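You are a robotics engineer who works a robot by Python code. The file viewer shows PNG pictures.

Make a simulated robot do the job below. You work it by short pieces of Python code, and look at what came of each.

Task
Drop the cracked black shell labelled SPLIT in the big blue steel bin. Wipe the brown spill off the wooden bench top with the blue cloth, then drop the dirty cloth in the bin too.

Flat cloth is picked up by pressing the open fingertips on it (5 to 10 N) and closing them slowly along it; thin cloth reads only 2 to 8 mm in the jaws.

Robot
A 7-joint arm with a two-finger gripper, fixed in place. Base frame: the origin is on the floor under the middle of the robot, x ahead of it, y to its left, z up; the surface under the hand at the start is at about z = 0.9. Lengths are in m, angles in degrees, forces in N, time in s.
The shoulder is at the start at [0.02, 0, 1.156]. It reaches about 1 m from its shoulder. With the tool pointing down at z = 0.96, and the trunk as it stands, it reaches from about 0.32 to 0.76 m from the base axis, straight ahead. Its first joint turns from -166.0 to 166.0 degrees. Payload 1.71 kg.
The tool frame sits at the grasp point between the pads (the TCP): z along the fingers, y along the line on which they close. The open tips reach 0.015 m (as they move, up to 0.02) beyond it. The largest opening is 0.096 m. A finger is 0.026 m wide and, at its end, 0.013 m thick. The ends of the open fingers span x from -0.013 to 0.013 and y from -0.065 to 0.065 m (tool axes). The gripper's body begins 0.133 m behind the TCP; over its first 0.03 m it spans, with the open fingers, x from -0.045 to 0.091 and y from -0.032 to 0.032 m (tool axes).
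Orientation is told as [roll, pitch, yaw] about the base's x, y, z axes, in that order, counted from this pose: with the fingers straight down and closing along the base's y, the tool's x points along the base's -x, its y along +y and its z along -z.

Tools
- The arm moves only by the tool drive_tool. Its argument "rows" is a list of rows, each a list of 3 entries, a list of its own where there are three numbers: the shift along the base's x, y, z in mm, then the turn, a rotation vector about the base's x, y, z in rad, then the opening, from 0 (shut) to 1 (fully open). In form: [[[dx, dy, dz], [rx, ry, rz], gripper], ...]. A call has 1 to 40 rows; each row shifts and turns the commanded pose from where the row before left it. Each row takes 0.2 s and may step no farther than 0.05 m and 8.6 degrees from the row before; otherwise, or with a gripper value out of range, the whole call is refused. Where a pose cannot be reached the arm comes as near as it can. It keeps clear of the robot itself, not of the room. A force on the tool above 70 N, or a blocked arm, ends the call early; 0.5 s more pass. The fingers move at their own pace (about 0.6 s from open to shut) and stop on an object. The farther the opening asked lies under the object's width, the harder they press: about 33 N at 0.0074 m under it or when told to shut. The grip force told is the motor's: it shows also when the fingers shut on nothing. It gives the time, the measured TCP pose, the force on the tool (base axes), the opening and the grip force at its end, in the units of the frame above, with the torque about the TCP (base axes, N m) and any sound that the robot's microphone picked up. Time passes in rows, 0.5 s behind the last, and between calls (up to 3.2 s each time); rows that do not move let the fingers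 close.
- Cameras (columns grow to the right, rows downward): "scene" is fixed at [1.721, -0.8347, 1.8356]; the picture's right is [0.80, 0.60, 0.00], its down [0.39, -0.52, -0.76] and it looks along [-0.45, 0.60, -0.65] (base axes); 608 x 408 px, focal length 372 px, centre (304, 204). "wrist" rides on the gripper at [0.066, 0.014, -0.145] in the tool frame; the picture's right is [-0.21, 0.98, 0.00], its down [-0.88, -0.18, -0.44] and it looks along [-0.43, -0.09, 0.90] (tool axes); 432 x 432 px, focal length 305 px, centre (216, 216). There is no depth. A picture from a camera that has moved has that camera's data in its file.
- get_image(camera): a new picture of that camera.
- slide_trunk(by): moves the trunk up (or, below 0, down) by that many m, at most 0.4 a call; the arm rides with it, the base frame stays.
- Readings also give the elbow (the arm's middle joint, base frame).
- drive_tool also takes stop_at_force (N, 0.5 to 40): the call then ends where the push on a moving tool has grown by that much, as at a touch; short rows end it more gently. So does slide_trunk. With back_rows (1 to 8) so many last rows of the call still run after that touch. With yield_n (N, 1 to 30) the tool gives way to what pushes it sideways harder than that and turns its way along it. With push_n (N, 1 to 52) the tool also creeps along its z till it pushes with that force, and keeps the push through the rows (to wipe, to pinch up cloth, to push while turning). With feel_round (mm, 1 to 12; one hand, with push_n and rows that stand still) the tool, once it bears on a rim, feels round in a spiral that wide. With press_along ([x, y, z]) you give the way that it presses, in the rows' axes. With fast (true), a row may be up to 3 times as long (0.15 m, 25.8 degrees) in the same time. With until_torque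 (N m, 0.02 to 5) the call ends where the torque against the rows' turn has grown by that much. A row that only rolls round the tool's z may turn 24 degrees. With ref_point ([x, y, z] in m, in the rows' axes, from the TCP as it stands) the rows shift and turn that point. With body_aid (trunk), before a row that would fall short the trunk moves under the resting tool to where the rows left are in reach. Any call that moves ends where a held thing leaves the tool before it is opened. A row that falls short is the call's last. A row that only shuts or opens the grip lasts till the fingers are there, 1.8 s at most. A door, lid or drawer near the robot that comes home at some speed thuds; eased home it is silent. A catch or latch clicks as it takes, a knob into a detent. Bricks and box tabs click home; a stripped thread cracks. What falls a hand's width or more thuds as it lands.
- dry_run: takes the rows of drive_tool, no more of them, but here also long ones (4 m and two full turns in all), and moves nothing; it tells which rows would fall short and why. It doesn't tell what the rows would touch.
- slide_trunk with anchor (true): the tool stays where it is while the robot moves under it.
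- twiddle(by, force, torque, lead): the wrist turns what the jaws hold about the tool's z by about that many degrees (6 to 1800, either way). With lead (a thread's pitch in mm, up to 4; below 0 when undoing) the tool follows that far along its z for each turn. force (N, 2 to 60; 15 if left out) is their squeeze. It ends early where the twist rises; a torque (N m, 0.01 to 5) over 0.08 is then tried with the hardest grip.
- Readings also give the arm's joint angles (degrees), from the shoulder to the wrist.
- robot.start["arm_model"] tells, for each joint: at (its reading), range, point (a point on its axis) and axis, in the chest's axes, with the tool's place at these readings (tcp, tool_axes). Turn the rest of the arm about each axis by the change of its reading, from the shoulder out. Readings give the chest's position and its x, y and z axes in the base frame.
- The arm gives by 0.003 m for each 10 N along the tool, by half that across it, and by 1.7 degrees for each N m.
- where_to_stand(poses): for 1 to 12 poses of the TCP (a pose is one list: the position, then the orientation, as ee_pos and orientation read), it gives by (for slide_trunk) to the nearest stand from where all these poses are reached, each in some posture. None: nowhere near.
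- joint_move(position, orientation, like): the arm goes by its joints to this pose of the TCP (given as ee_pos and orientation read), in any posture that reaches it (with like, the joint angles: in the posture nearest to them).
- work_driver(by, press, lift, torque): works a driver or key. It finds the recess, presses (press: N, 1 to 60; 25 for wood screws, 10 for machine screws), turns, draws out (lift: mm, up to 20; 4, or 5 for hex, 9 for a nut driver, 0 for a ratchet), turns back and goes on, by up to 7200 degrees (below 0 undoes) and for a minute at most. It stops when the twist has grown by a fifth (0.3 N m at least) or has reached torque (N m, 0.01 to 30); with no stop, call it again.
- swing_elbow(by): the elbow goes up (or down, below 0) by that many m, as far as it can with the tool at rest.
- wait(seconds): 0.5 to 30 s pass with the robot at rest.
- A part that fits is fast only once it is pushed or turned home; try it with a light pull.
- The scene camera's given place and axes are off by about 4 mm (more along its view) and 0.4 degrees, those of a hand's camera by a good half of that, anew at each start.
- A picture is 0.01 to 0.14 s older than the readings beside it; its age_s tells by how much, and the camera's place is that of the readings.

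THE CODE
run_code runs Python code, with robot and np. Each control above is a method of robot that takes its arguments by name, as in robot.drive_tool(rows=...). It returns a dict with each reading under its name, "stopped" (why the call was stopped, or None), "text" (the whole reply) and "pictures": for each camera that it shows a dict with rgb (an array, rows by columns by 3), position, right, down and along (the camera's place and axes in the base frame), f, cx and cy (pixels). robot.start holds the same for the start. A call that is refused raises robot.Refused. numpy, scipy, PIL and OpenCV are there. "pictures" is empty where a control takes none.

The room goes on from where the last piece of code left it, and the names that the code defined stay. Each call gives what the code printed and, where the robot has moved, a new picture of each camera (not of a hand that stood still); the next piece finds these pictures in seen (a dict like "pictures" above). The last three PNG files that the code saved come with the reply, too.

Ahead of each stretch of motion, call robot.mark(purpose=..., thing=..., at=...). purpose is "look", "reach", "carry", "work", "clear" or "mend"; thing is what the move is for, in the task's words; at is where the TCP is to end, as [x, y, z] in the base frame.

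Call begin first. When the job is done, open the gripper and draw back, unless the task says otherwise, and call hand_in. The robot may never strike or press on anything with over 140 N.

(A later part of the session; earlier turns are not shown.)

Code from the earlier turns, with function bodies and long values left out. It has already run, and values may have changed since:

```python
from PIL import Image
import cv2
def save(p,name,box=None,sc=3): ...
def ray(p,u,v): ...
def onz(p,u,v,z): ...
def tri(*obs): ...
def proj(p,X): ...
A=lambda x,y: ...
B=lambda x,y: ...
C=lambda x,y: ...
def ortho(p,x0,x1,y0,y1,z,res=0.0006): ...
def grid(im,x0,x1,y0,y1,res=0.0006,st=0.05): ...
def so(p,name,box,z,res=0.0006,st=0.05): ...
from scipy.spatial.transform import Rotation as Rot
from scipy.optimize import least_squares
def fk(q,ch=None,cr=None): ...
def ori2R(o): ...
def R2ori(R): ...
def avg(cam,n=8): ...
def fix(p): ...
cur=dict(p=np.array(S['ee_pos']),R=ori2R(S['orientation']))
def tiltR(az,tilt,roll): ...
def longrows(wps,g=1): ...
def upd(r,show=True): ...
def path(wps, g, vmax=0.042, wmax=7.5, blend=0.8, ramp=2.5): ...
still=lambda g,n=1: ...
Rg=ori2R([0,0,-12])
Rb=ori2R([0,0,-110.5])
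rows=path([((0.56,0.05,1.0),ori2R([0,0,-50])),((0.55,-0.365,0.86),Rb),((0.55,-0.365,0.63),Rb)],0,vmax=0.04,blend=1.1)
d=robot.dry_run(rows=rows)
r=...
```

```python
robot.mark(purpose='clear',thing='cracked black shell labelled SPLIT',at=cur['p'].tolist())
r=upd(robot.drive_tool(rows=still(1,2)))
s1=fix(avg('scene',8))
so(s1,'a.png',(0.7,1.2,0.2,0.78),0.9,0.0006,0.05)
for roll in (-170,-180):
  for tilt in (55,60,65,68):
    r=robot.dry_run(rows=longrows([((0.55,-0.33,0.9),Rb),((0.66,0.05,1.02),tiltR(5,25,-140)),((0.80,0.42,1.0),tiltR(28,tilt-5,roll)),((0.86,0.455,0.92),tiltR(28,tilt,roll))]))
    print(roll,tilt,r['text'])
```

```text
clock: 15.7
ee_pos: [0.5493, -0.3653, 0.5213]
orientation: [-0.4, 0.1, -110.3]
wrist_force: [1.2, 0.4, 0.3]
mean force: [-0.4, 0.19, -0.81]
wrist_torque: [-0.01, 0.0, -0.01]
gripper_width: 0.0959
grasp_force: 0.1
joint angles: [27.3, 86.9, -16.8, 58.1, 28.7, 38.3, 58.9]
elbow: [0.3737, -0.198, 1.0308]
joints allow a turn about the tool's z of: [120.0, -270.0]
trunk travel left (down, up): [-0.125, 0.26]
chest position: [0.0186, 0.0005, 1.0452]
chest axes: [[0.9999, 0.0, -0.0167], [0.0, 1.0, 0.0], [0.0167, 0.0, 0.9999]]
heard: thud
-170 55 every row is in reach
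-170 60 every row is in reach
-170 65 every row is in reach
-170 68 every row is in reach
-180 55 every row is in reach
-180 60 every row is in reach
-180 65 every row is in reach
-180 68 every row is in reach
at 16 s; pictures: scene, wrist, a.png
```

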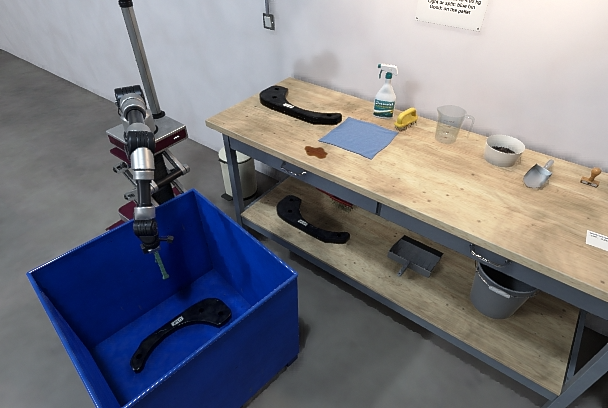

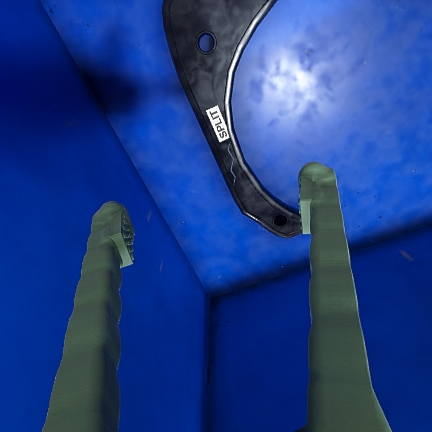

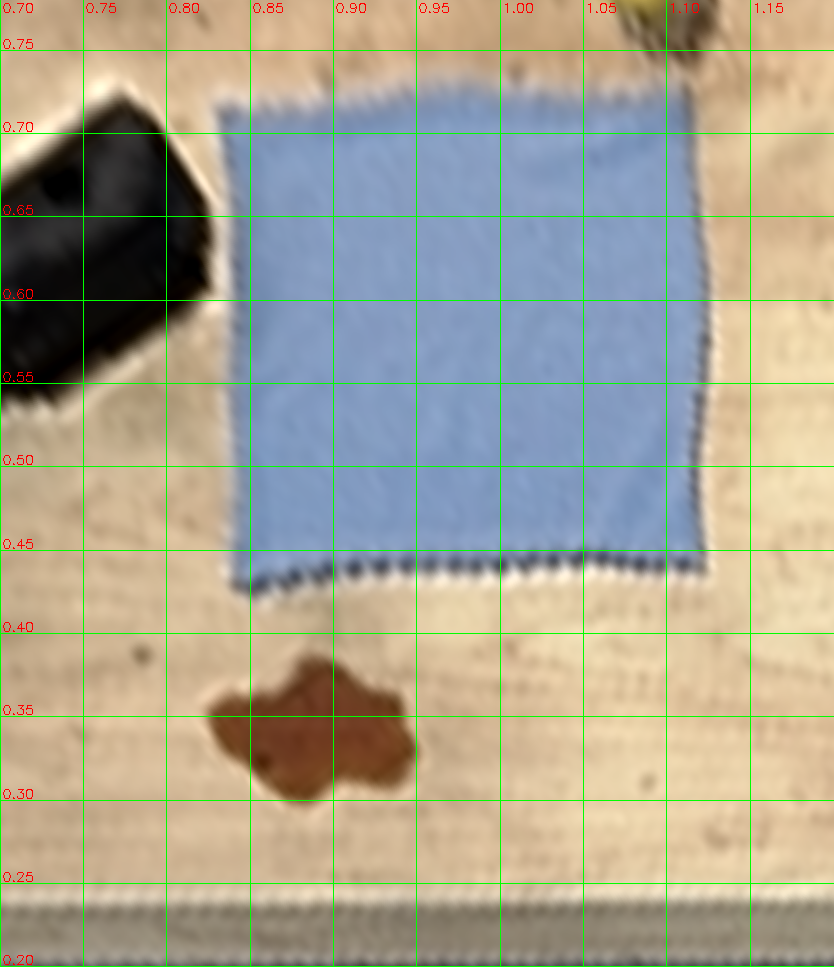

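```python
def ik(p,R,qi):
    ch=np.array(cur['r']['chest position']);cr=np.array(cur['r']['chest axes']).T
    def f(q):
        a,T,_=fk(q,ch,cr);return np.r_[(a-p)*100,Rot.from_matrix(T@R.T).as_rotvec()*30,q[2]*0.002]
    s=least_squares(f,qi);return s.x.round(1),round(s.cost,4)
rr=cur['r'];print(fk(rr['joint angles'],np.array(rr['chest position']),np.array(rr['chest axes']).T)[0],rr['ee_pos'])
for az in (15,20,28,36,41):
    print(az,ik(np.array([0.84,0.45,0.92]),tiltR(az,62,-180),[-28,75,0,30,0,20,170]))
def reach(p,az,tilt):
    p=np.array(p);u=np.array([np.cos(np.radians(az)),np.sin(np.radians(az)),0])
    return robot.dry_run(rows=longrows([((0.55,-0.33,0.9),Rb),((0.66,0.05,1.02),tiltR(5,25,-140)),(p-0.05*u+[0,0,0.06],tiltR(az,tilt,-180)),(p,tiltR(az,tilt,-180))]))['text']
for az in (20,28,36):
  for tilt in (58,63,68):
    for rad in (0.95,0.96,0.97,0.98,0.99,1.0,1.01):
        t=reach([0.018+rad*np.cos(np.radians(28.5)),rad*np.sin(np.radians(28.5)),0.915],az,tilt)
        if 'every row' not in t: print(az,tilt,rad,t);break
```

```text
[ 0.54014941 -0.36478726  0.53063123] [0.5493, -0.3653, 0.5213]
15 (array([-33. ,  70.8,   0. ,  42.9, -71.5,  16.7, 259.4]), np.float64(0.0))
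20 (array([-31.5,  69.6,   0. ,  45.7, -72.7,  10.6, 257.9]), np.float64(0.0))
28 (array([-28.9,  68.8,   0. ,  47.5, -25.9,   1.9, 206.3]), np.float64(0.0))
36 (array([-26.4,  69.3,  -0. ,  46.3,  72.1,   8.9, 103.5]), np.float64(0.0))
41 (array([-24.8,  70.4,  -0. ,  43.9,  72.1,  15. , 100.8]), np.float64(0.0))
20 58 0.96 would fall short: row 4 (row 4: joint 7 at its end (1 is at the shoulder); short by 0.01 m and 0.0 degrees; another posture of the arm reaches the last pose; with body_aid the robot looks for a place from which the rows are in reach)
20 63 0.97 would fall short: row 4 (row 4: joint 7 at its end (1 is at the shoulder); short by 0.006 m and 0.0 degrees; another posture of the arm reaches the last pose; with body_aid the robot looks for a place from which the rows are in reach)
20 68 0.99 would fall short: row 4 (row 4: joint 7 at its end (1 is at the shoulder); short by 0.022 m and 0.0 degrees; no clear posture reaches the last pose from here; with body_aid the robot looks for a place from which the rows are in reach)
28 58 0.97 would fall short: row 4 (row 4: joint 7 at its end (1 is at the shoulder); short by 0.009 m and 0.0 degrees; no clear posture reaches the last pose from here; with body_aid the robot looks for a place from which the rows are in reach)
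28 63 0.98 would fall short: row 4 (row 4: joint 7 at its end (1 is at the shoulder); short by 0.008 m and 0.0 degrees; no clear posture reaches the last pose from here; with body_aid the robot looks for a place from which the rows are in reach)
28 68 0.99 would fall short: row 4 (row 4: the arm is stretched; short by 0.01 m and 0.0 degrees; no clear posture reaches the last pose from here; with body_aid the robot looks for a place from which the rows are in reach)
36 58 0.97 would fall short: row 4 (row 4: the arm is stretched; short by 0.014 m and 0.0 degrees; no clear posture reaches the last pose from here; with body_aid the robot looks for a place from which the rows are in reach)
36 63 0.98 would fall short: row 4 (row 4: the arm is stretched; short by 0.012 m and 0.0 degrees; no clear posture reaches the last pose from here; with body_aid the robot looks for a place from which the rows are in reach)
36 68 0.99 would fall short: row 4 (row 4: the arm is stretched; short by 0.014 m and 0.0 degrees; no clear posture reaches the last pose from here; with body_aid the robot looks for a place from which the rows are in reach)
at 16 s; pictures: scene, wrist
```

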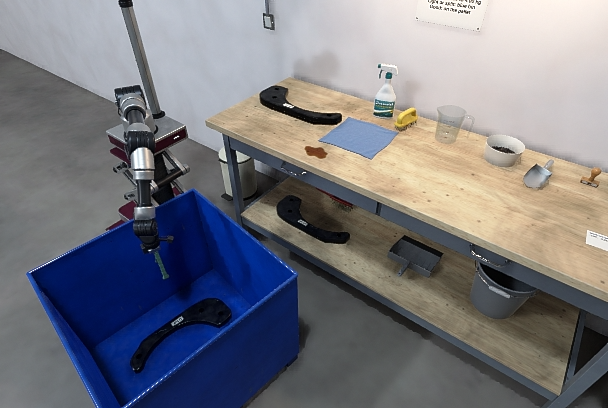

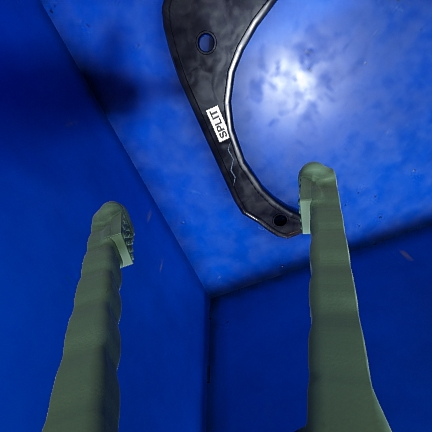

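```python
def pol(r,a,z): return np.array([0.018+r*np.cos(np.radians(a)),r*np.sin(np.radians(a)),z])
Rc=tiltR(36,64,-180)
wps=[((0.57,-0.31,0.80),tiltR(-25,5,-92),1),((0.76,0.14,1.0),tiltR(22,36,-160),0.7),(pol(0.935,27.5,0.985),tiltR(36,60,-180),0.52),(pol(0.952,28.8,0.945),Rc,0.52)]
rows=path(wps,1,vmax=0.046,blend=1.0)
d=robot.dry_run(rows=rows);print(len(rows),d['text'])
def sim(rows):
    p,R=cur['p'].copy(),cur['R'];q=np.array(cur['r']['joint angles'])
    for a,b,g in rows:
        p=p+np.array(a)/1000;R=Rot.from_rotvec(b).as_matrix()@R;q,c=ik(p,R,q);print(p.round(3),q,c)
sim(rows)
if 'every row' in d['text']:
    robot.mark(purpose='reach',thing='blue cloth',at=pol(0.965,28.8,0.918).tolist())
    r=upd(robot.drive_tool(rows=rows))
    w2=avg('wrist',3);s2=fix(avg('scene',4))
    so(w2,'a.png',(0.78,1.02,0.28,0.56),0.9,0.0003,0.02)
    save(s2,'b.png',(230,80,410,200),6)
```

```text
29 every row is in reach
[ 0.55  -0.364  0.528] [34.5 87.6 -0.  53.7  0.  39.  75.9] 0.0
[ 0.551 -0.36   0.548] [34.2 84.3 -0.  57.8  0.2 37.8 76.6] 0.0
[ 0.554 -0.353  0.583] [33.6 78.9 -0.  63.9  0.4 36.5 77.9] 0.0
[ 0.557 -0.344  0.626] [32.8 72.8 -0.  69.7  0.6 35.8 79.5] 0.0
[ 0.56  -0.336  0.671] [32.  66.9  0.  74.5  0.7 36.1 81.3] 0.0
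[ 0.564 -0.327  0.715] [31.2 61.5 -0.  78.1  0.8 37.1 83.2] 0.0
[ 0.568 -0.316  0.757] [30.2 56.6  0.  80.7  1.  38.5 85.1] 0.0
[ 0.576 -0.297  0.792] [28.7 52.5 -0.  82.8  2.2 39.6 87. ] 0.0
[ 0.589 -0.266  0.817] [26.3 49.3 -0.  84.7  4.8 39.7 89.1] 0.0
[ 0.604 -0.229  0.836] [23.5 46.9 -0.  86.3  7.9 39.1 91.3] 0.0
[ 0.62  -0.191  0.853] [20.5 44.9 -0.  87.6 11.1 38.2 93.7] 0.0
[ 0.637 -0.152  0.87 ] [17.3 43.1  0.  88.4 14.  37.3 96.5] 0.0
[ 0.653 -0.113  0.887] [14.1 41.6  0.  88.7 16.6 36.3 99.6] 0.0
[ 0.669 -0.075  0.904] [ 10.8  40.4  -0.   88.5  18.6  35.2 103.1] 0.0
[ 0.686 -0.036  0.922] [  7.4  39.5   0.   87.8  20.2  34.  107.2] 0.0
[0.702 0.002 0.939] [  4.   38.9  -0.   86.5  21.1  32.8 111.7] 0.0
[0.718 0.041 0.956] [  0.7  38.8  -0.   84.8  21.2  31.5 116.7] 0.0
[0.735 0.08  0.973] [ -2.7  39.    0.   82.3  20.6  30.2 122.5] 0.0
[0.75  0.119 0.987] [ -5.9  39.7   0.   79.6  19.9  28.9 127.9] 0.0
[0.765 0.16  0.995] [ -8.9  41.2   0.   76.7  20.7  27.1 131.5] 0.0
[0.779 0.203 0.996] [-11.8  43.4   0.   73.9  23.8  24.7 132.7] 0.0
[0.792 0.246 0.995] [-14.4  46.2   0.   70.7  28.   22.2 132.3] 0.0
[0.805 0.289 0.992] [-16.9  49.3   0.   66.7  32.4  19.9 131.6] 0.0
[0.817 0.332 0.99 ] [-19.4  53.    0.   61.7  36.4  18.  131.2] 0.0
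[0.83  0.375 0.987] [-21.9  57.5   0.   55.3  39.7  16.2 131.3] 0.0
[0.841 0.413 0.978] [-24.   62.5   0.   48.7  43.2  14.3 130.6] 0.0
[0.848 0.441 0.963] [-25.5  67.1  -0.   43.4  48.6  12.2 126.8] 0.0
[0.852 0.455 0.95 ] [-26.3  69.9   0.   40.7  54.4  10.7 121.7] 0.0
[0.852 0.459 0.945] [-26.5  70.8  -0.   40.   57.2  10.1 119. ] 0.0
clock: 22.1
ee_pos: [0.852, 0.4578, 0.9442]
orientation: [-0.2, 62.8, -144.6]
wrist_force: [0.1, 0.7, -0.4]
wrist_torque: [0.02, 0.0, -0.01]
gripper_width: 0.0499
grasp_force: 0.1
joint angles: [-25.7, 66.2, 4.0, 47.6, 61.2, 6.4, 111.6]
elbow: [0.3639, 0.1694, 1.1738]
joints allow a turn about the tool's z of: [60.0, -360.0]
trunk travel left (down, up): [-0.125, 0.26]
chest position: [0.0186, 0.0005, 1.0453]
chest axes: [[0.9999, 0.0, -0.0167], [0.0, 1.0, 0.0], [0.0167, 0.0, 0.9999]]
at 22 s; pictures: scene, wrist, a.png, b.png
```

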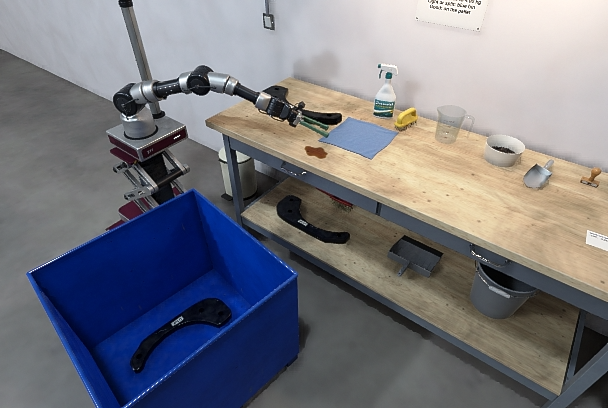

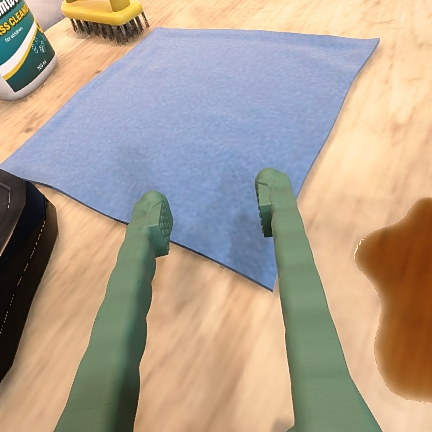

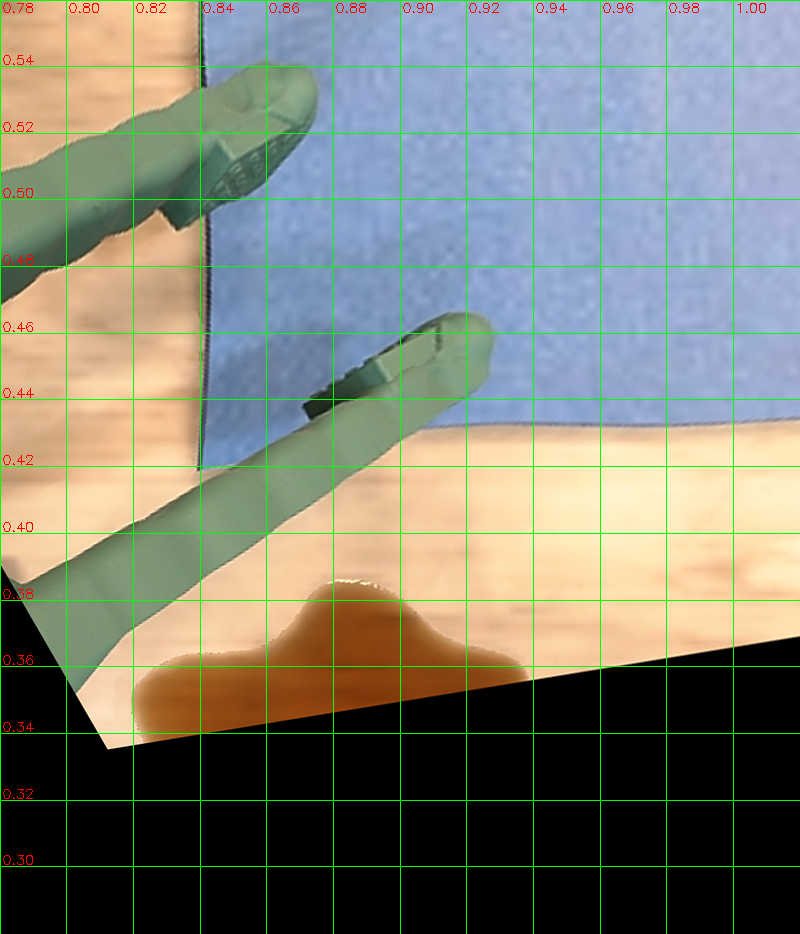

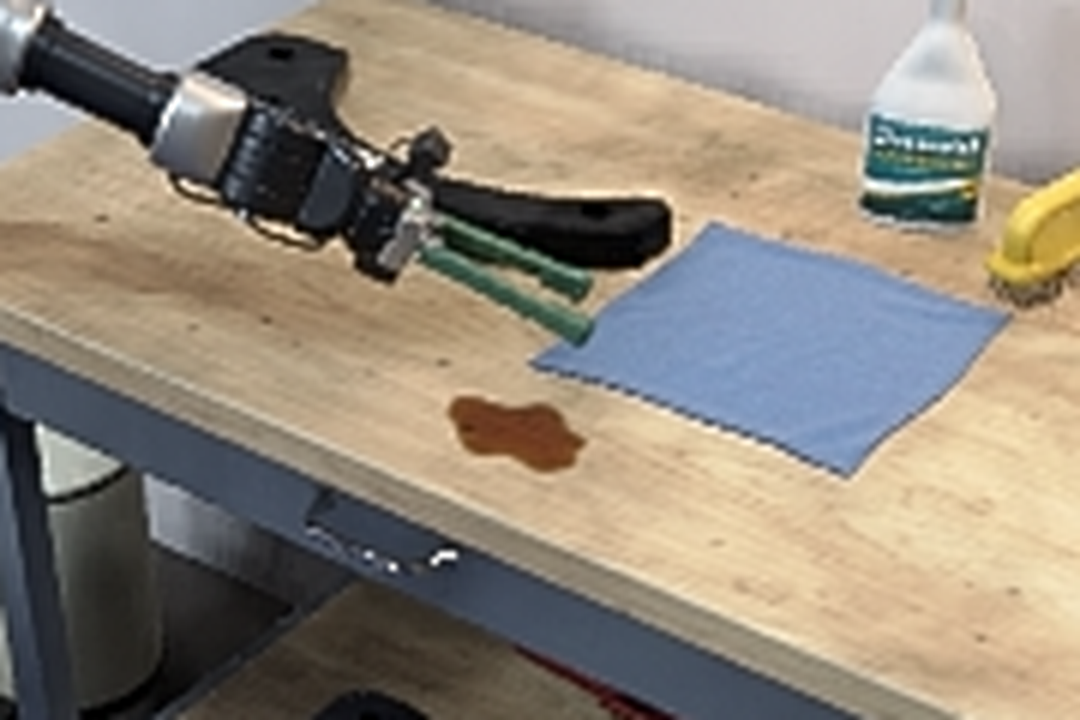

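```python
for az,a in ((35,28.6),(27,20)):
  for tilt in (64,66,68,70):
    for rad in np.arange(0.96,1.01,0.004):
        t=robot.dry_run(rows=longrows([(pol(0.955,a,0.93),tiltR(az,tilt,-180)),(pol(rad,a,0.915),tiltR(az,tilt,-180))],0.55))['text']
        if 'every row' not in t: print(az,tilt,round(rad,3),t[:130]);break
```

```text
35 64 0.98 would fall short: row 2 (row 2: the arm is stretched; short by 0.004 m and 0.0 degrees; no clear posture reaches the last pose fro
35 66 0.984 would fall short: row 2 (row 2: the arm is stretched; short by 0.005 m and 0.0 degrees; no clear posture reaches the last pose fro
35 68 0.988 would fall short: row 2 (row 2: the arm is stretched; short by 0.008 m and 0.0 degrees; no clear posture reaches the last pose fro
35 70 0.992 would fall short: row 2 (row 2: the arm is stretched; short by 0.008 m and 0.0 degrees; no clear posture reaches the last pose fro
27 64 0.98 would fall short: row 2 (row 2: the arm is stretched; short by 0.004 m and 0.0 degrees; no clear posture reaches the last pose fro
27 66 0.984 would fall short: row 2 (row 2: the arm is stretched; short by 0.006 m and 0.0 degrees; no clear posture reaches the last pose fro
27 68 0.988 would fall short: row 2 (row 2: the arm is stretched; short by 0.006 m and 0.0 degrees; no clear posture reaches the last pose fro
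27 70 0.992 would fall short: row 2 (row 2: the arm is stretched; short by 0.008 m and 0.0 degrees; no clear posture reaches the last pose fro
at 22 s; pictures: scene, wrist
```

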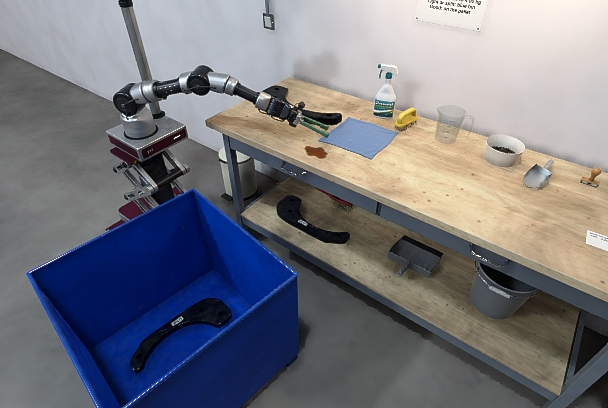

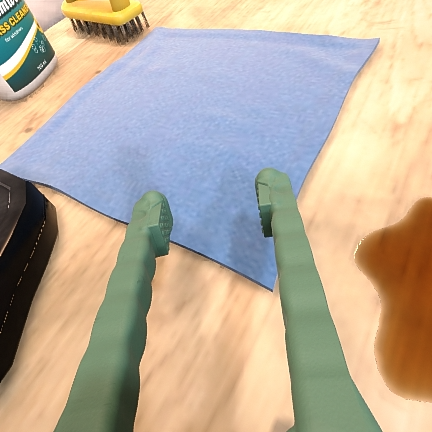

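```python
Rc=tiltR(35,66,-180)
robot.mark(purpose='reach',thing='blue cloth',at=pol(0.975,28.85,0.917).tolist())
rows=path([(pol(0.975,28.85,0.931),Rc,0.63),(pol(0.975,28.85,0.905),Rc,0.63)],0.56,vmax=0.005)
print(len(rows),robot.dry_run(rows=rows)['text'])
r=upd(robot.drive_tool(rows=rows,stop_at_force=4))
w3=avg('wrist',3);s3=fix(avg('scene',4))
save(w3,'a.png',None,2);save(s3,'b.png',(230,80,410,200),6)
```

```text
13 every row is in reach
clock: 24.9
ee_pos: [0.8738, 0.472, 0.9204]
orientation: [0.0, 65.8, -145.0]
wrist_force: [-0.2, -0.5, 1.9]
wrist_torque: [-0.01, -0.05, -0.02]
gripper_width: 0.0597
grasp_force: 0.5
joint angles: [-27.1, 74.0, 1.8, 36.6, 61.5, 6.7, 113.6]
elbow: [0.374, 0.1828, 1.1192]
joints allow a turn about the tool's z of: [50.0, -360.0]
trunk travel left (down, up): [-0.124, 0.261]
chest position: [0.0184, 0.0005, 1.0452]
chest axes: [[0.9999, 0.0, -0.0166], [0.0, 1.0, 0.0001], [0.0166, -0.0001, 0.9999]]
stopped in row 11: the force on the tool changed by as much as was asked; the commanded pose now lies on the row's line, as far along as the tool got
at 25 s; pictures: scene, wrist, a.png, b.png
```

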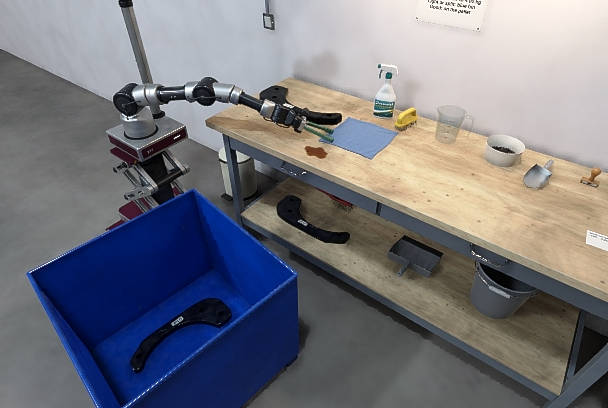

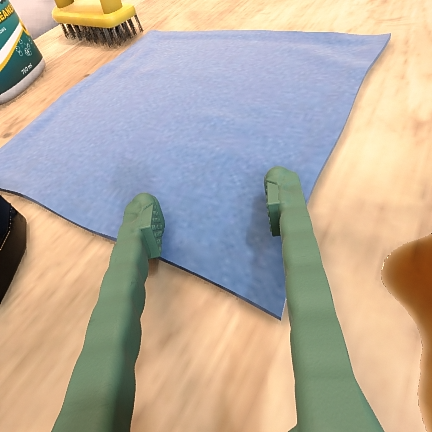

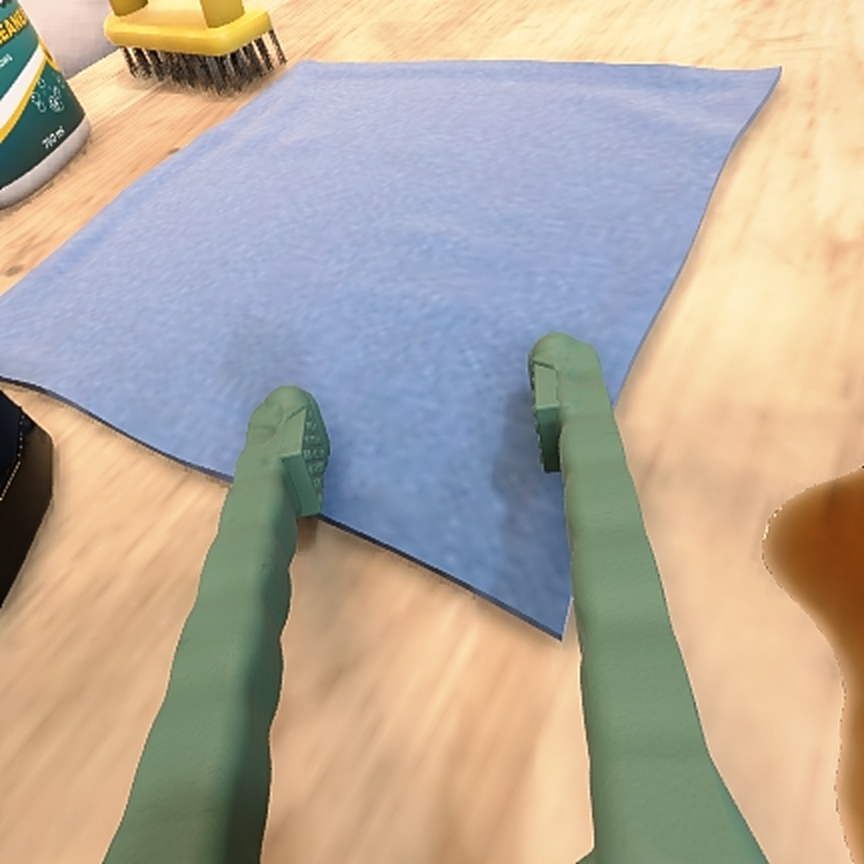

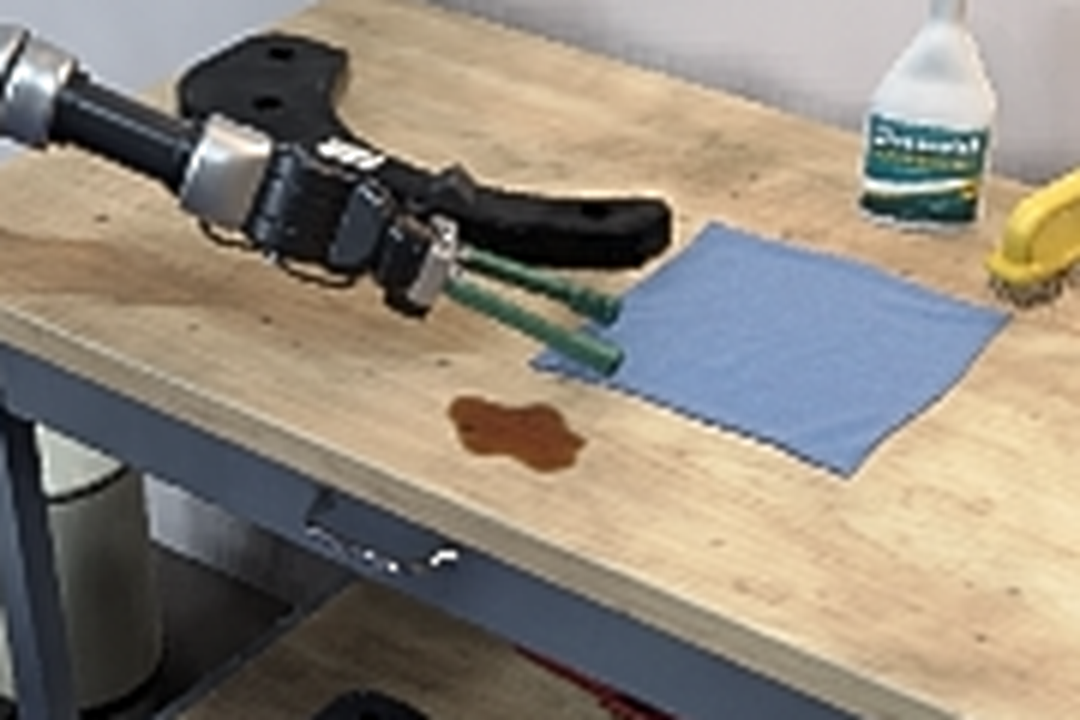

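```python
robot.mark(purpose='work',thing='blue cloth',at=cur['p'].tolist())
rows=still(0.63,4)+[[[0,0,0],[0,0,0],float(g)] for g in np.linspace(0.63,0.13,9)[1:]]+still(0.0,2)
r=upd(robot.drive_tool(rows=rows,push_n=7,press_along=[0,0,-1]))
w4=avg('wrist',3);s4=fix(avg('scene',4))
save(w4,'a.png',None,2);save(s4,'b.png',(230,80,410,200),6)
```

```text
clock: 32.6
ee_pos: [0.8739, 0.4709, 0.9217]
orientation: [0.3, 65.8, -144.7]
wrist_force: [2.6, -1.0, 6.6]
mean force: [1.03, -0.62, 6.57]
wrist_torque: [0.07, -0.11, -0.05]
gripper_width: 0.0035
grasp_force: 7.6
joint angles: [-27.5, 74.4, 0.2, 35.7, 61.6, 7.3, 114.9]
elbow: [0.3735, 0.1818, 1.1185]
joints allow a turn about the tool's z of: [50.0, -360.0]
trunk travel left (down, up): [-0.124, 0.261]
chest position: [0.0182, 0.0002, 1.0453]
chest axes: [[0.9999, 0.0, -0.0163], [0.0, 1.0, 0.0003], [0.0163, -0.0003, 0.9999]]
at 33 s; pictures: scene, wrist, a.png, b.png
```

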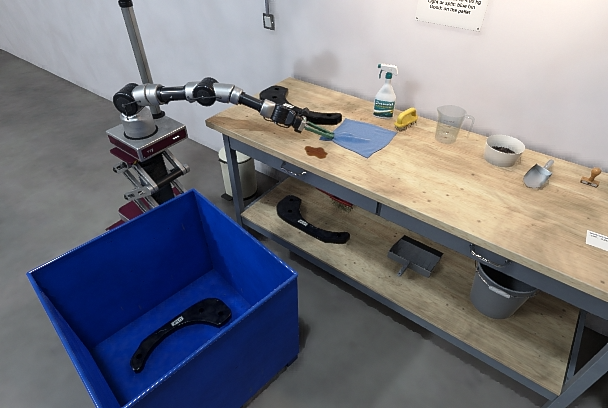

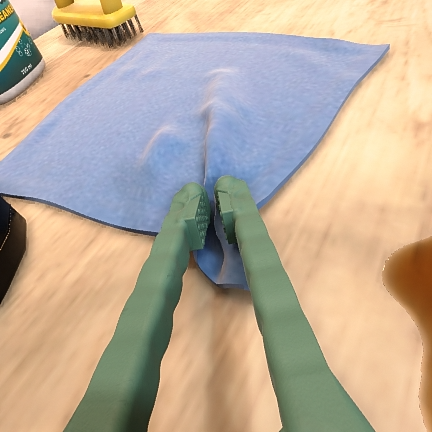

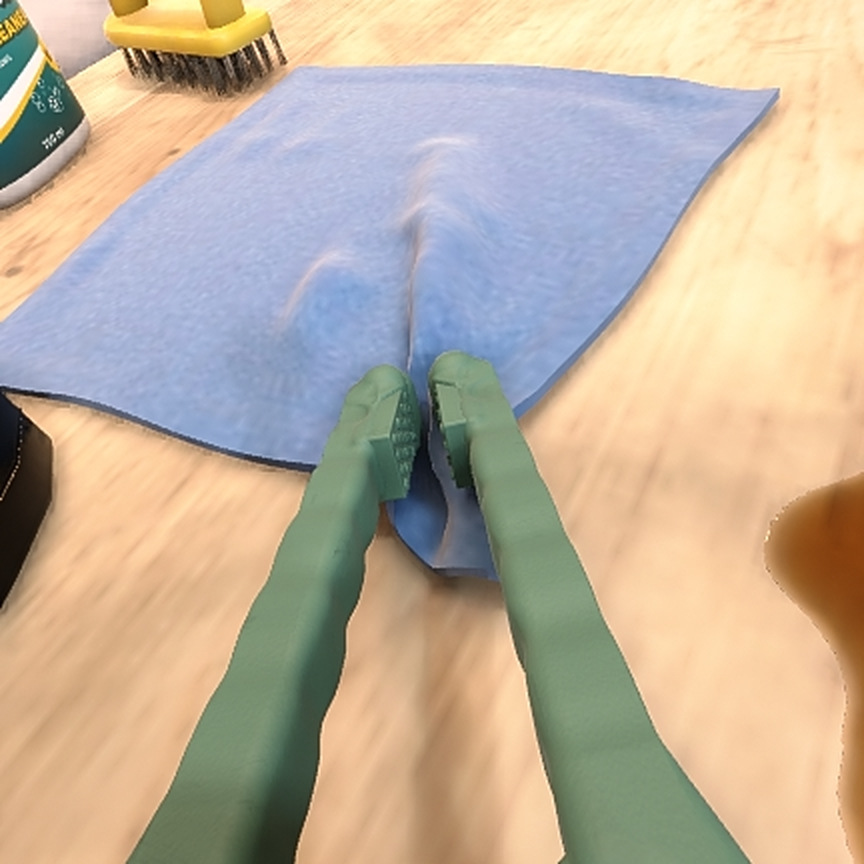

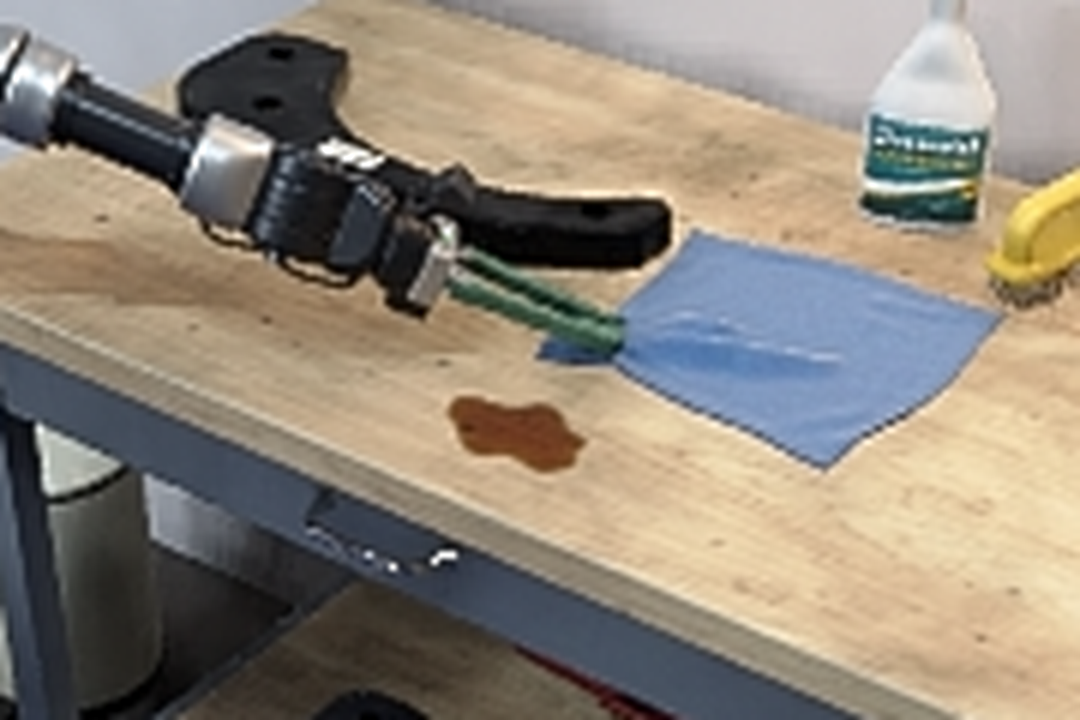

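```python
z=cur['p'][2]
def W(r,a,tilt=66,d=7): return (pol(r,a,z),tiltR(a+d,tilt,-180))
wps=[W(0.975,26),W(0.976,23),W(0.976,20),W(0.975,17.5)]
robot.mark(purpose='work',thing='brown spill',at=wps[-1][0].tolist())
rows=path(wps,0,vmax=0.016,blend=0.6)
print(len(rows),robot.dry_run(rows=rows)['text'])
r=upd(robot.drive_tool(rows=rows,push_n=6,press_along=[0,0,-1]))
def look():
    global wl,sl
    wl=avg('wrist',3);sl=fix(avg('scene',4))
    save(wl,'a.png',None,2);save(sl,'b.png',(230,80,410,200),6)
look()
```

```text
14 every row is in reach
clock: 36.0
ee_pos: [0.9477, 0.2964, 0.9198]
orientation: [-0.4, 66.1, -155.5]
wrist_force: [-1.1, 2.4, 6.5]
wrist_torque: [0.06, -0.07, 0.02]
gripper_width: 0.003
grasp_force: 5.9
joint angles: [-13.6, 73.5, 7.3, 38.0, 63.1, 6.1, 106.8]
elbow: [0.4052, 0.0987, 1.1227]
joints allow a turn about the tool's z of: [60.0, -360.0]
trunk travel left (down, up): [-0.124, 0.261]
chest position: [0.0173, -0.0006, 1.0452]
chest axes: [[0.9999, 0.0, -0.0161], [0.0, 1.0, 0.0], [0.0161, 0.0, 0.9999]]
at 36 s; pictures: scene, wrist, a.png, b.png
```

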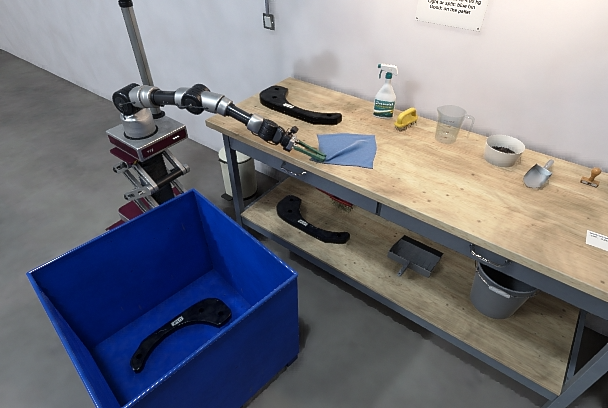

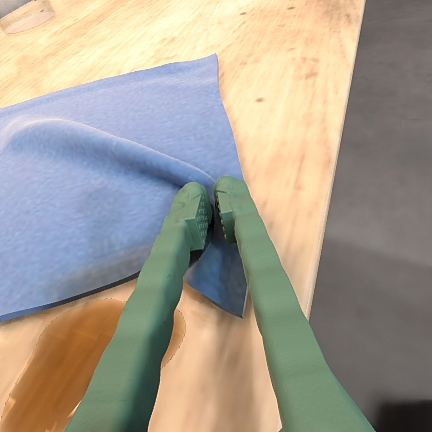

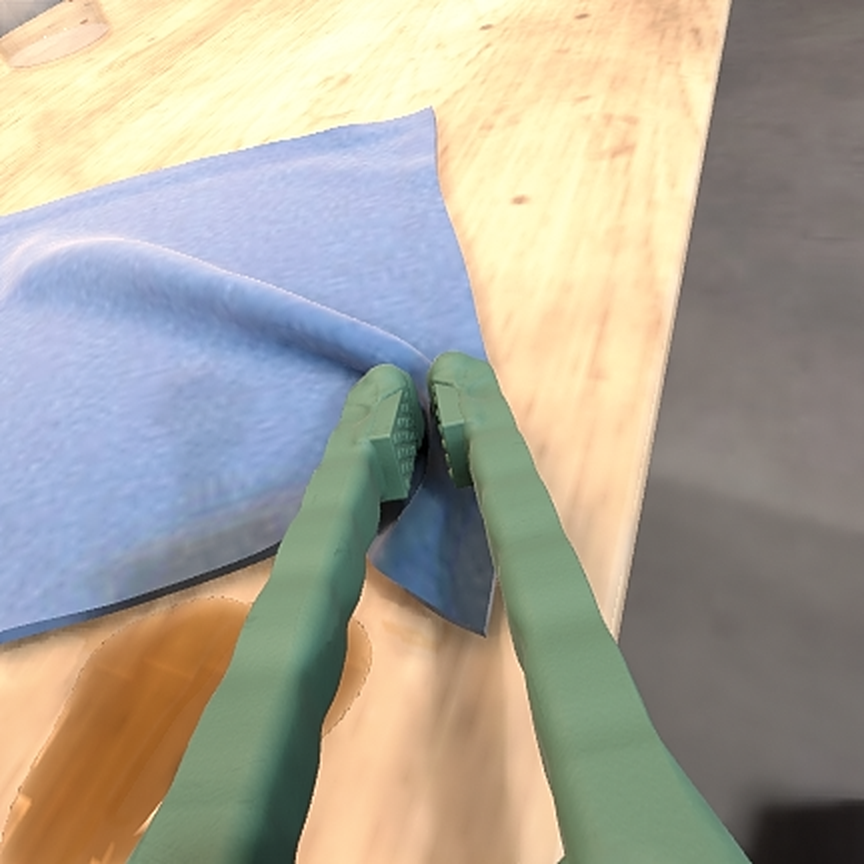

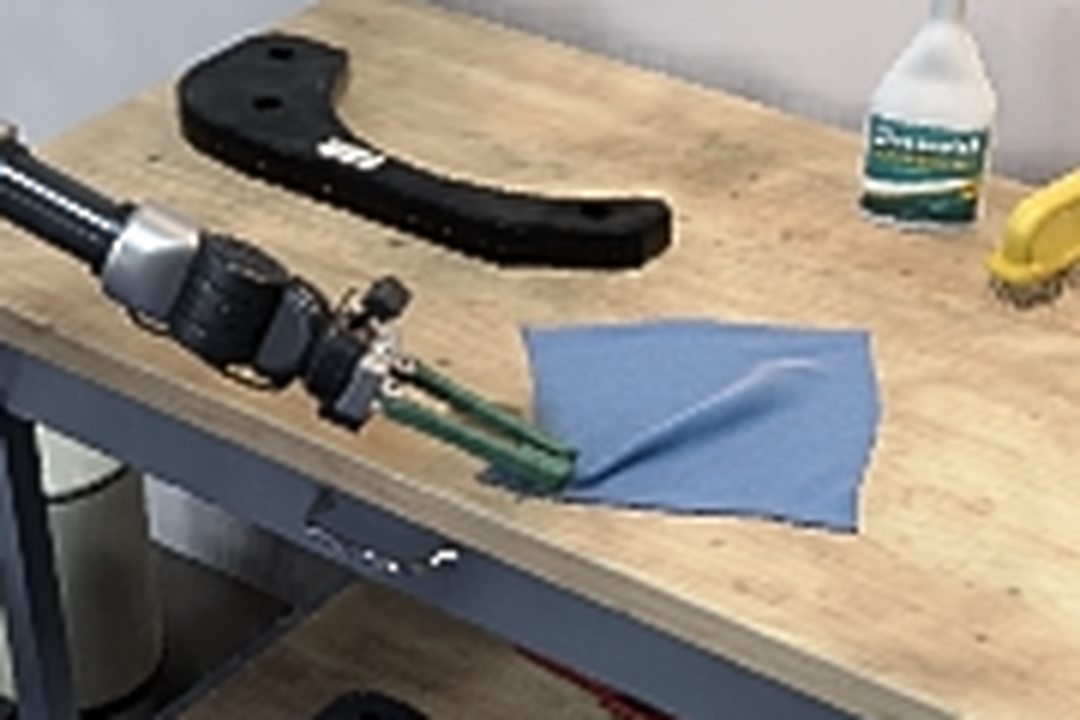

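```python
def pmap(p,name,box=(0.78,1.04,0.22,0.46),res=0.0003):
    im=ortho(p,*box,0.9,res)
    px=lambda X:(int((X[0]-box[0])/res),int((box[3]-X[1])/res))
    for rr_ in np.arange(0.84,1.021,0.02):
        for a in range(16,28,2):
            cv2.circle(im,px(pol(rr_,a,0)),2,(255,0,0),-1)
        cv2.putText(im,'%.2f'%rr_,px(pol(rr_,15.6,0)),0,0.45,(255,0,0),1)
    for a in range(16,28,2): cv2.putText(im,str(a),px(pol(1.025,a,0)),0,0.45,(255,0,0),1)
    Image.fromarray(im).save(name)
pmap(wl,'a.png');pmap(s1,'b.png')
```

```text
at 36 s; pictures: a.png, b.png
```

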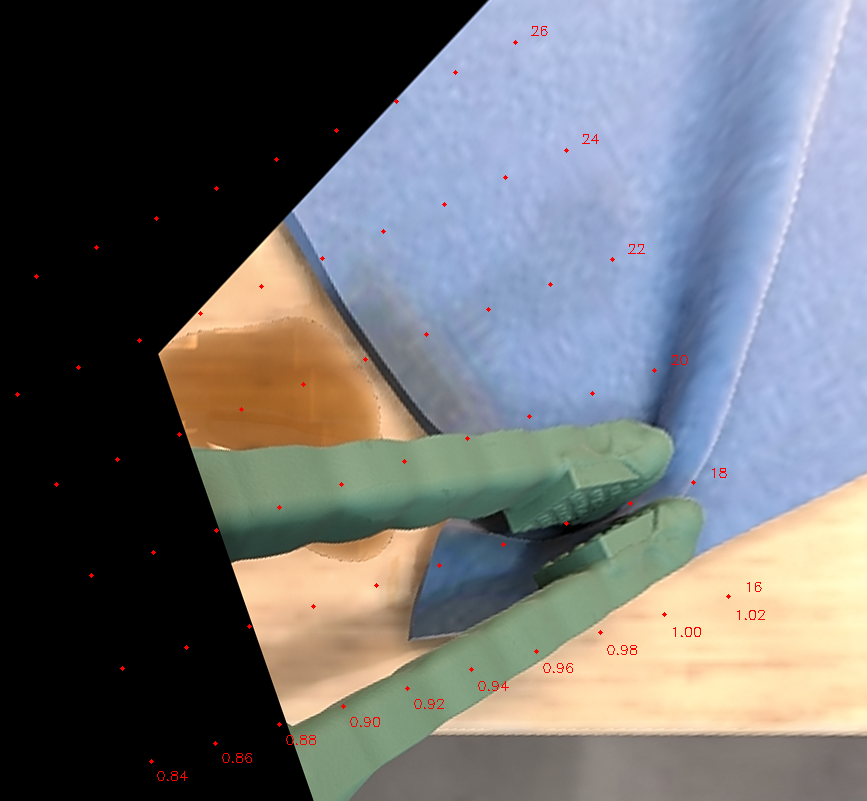

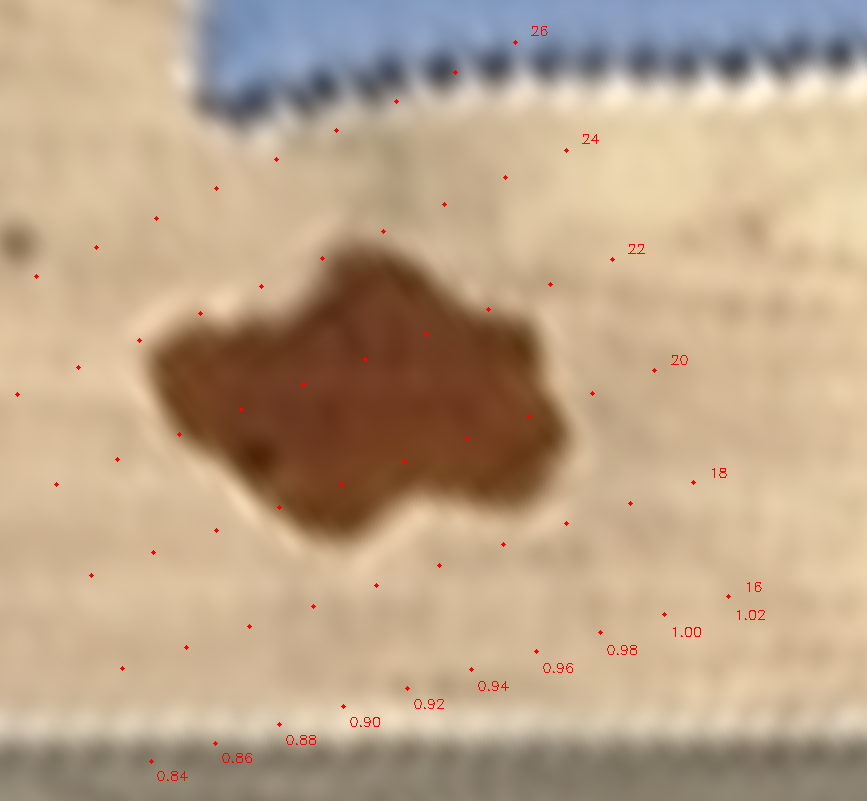

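```python
z=cur['p'][2]
wps=[W(0.948,17.6,64,8),W(0.946,21,64,8),W(0.942,24.8,63,8),W(0.917,24.8,61,8),W(0.915,21,61,8),W(0.912,17.6,60,8),W(0.888,17.8,58,8),W(0.885,21,58,8),W(0.88,24.8,57,8),W(0.858,24.8,55,8),W(0.85,19,55,8)]
robot.mark(purpose='work',thing='brown spill',at=wps[-1][0].tolist())
rows=path(wps,0,vmax=0.016,blend=0.6)
d=robot.dry_run(rows=rows);print(len(rows),d['text'])
if 'every row' in d['text']:
    r=upd(robot.drive_tool(rows=rows,push_n=6,press_along=[0,0,-1]))
    look()
```

```text
35 every row is in reach
clock: 43.5
ee_pos: [0.821, 0.2765, 0.9229]
orientation: [-0.4, 55.7, -153.5]
wrist_force: [-1.6, 1.0, 4.9]
wrist_torque: [0.08, -0.03, 0.01]
gripper_width: 0.0029
grasp_force: 5.1
joint angles: [4.1, 57.2, 37.6, 79.2, 55.9, -12.4, 94.2]
elbow: [0.3754, -0.0017, 1.2377]
joints allow a turn about the tool's z of: [160.0, -360.0]
trunk travel left (down, up): [-0.124, 0.261]
chest position: [0.0173, -0.0005, 1.0451]
chest axes: [[0.9999, 0.0, -0.0161], [0.0, 1.0, 0.0], [0.0161, 0.0, 0.9999]]
at 43 s; pictures: scene, wrist, a.png, b.png
```

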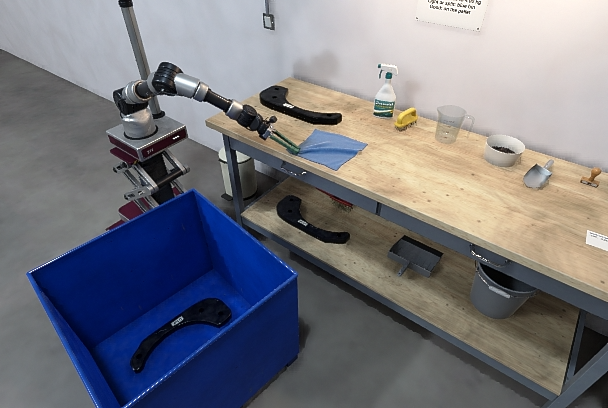

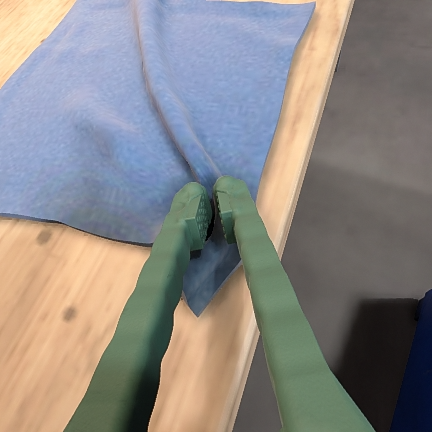

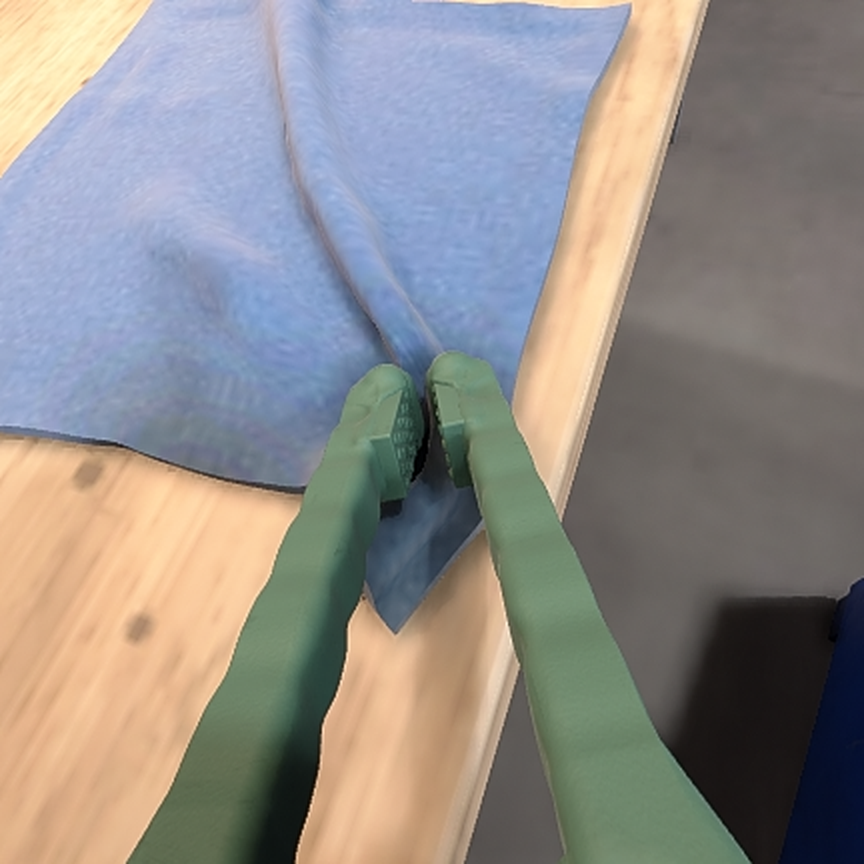

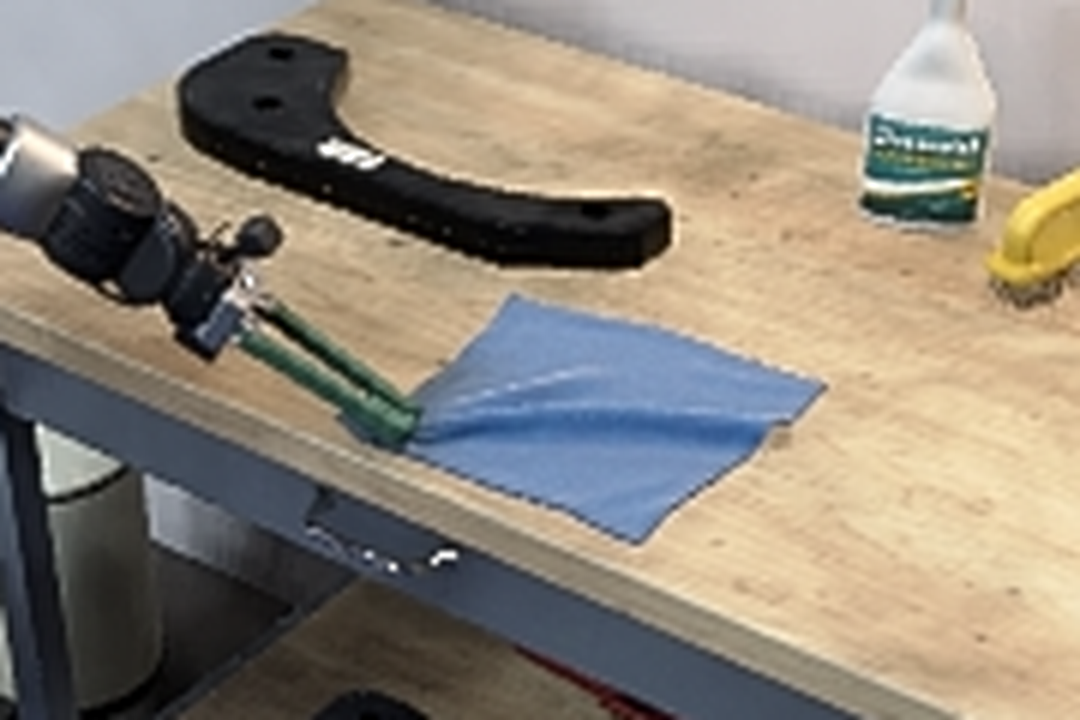

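```python
z=cur['p'][2]
wps=[((0.70,0.315,z+0.006),tiltR(27,45,-180)),((0.635,0.32,1.09),tiltR(27,48,-180))]
rows=path(wps,0,vmax=0.022,blend=0.9)
d=robot.dry_run(rows=rows);print(len(rows),d['text'])
if 'every row' in d['text']:
    robot.mark(purpose='work',thing='brown spill',at=list(wps[-1][0]))
    r=upd(robot.drive_tool(rows=rows))
    look();pmap(wl,'c.png')
```

```text
17 every row is in reach
clock: 47.4
ee_pos: [0.6358, 0.3177, 1.0868]
orientation: [0.5, 48.1, -152.5]
wrist_force: [0.0, 0.4, -0.7]
wrist_torque: [0.0, -0.03, -0.02]
gripper_width: 0.0029
grasp_force: 4.9
joint angles: [2.1, 24.6, 41.0, 101.5, 114.0, -19.4, 57.8]
elbow: [0.2158, 0.0184, 1.3964]
joints allow a turn about the tool's z of: [150.0, -230.0]
trunk travel left (down, up): [-0.124, 0.261]
chest position: [0.0178, -0.0004, 1.0451]
chest axes: [[0.9999, 0.0, -0.0167], [0.0, 1.0, -0.0002], [0.0167, 0.0002, 0.9999]]
at 48 s; pictures: scene, wrist, a.png, b.png, c.png
```

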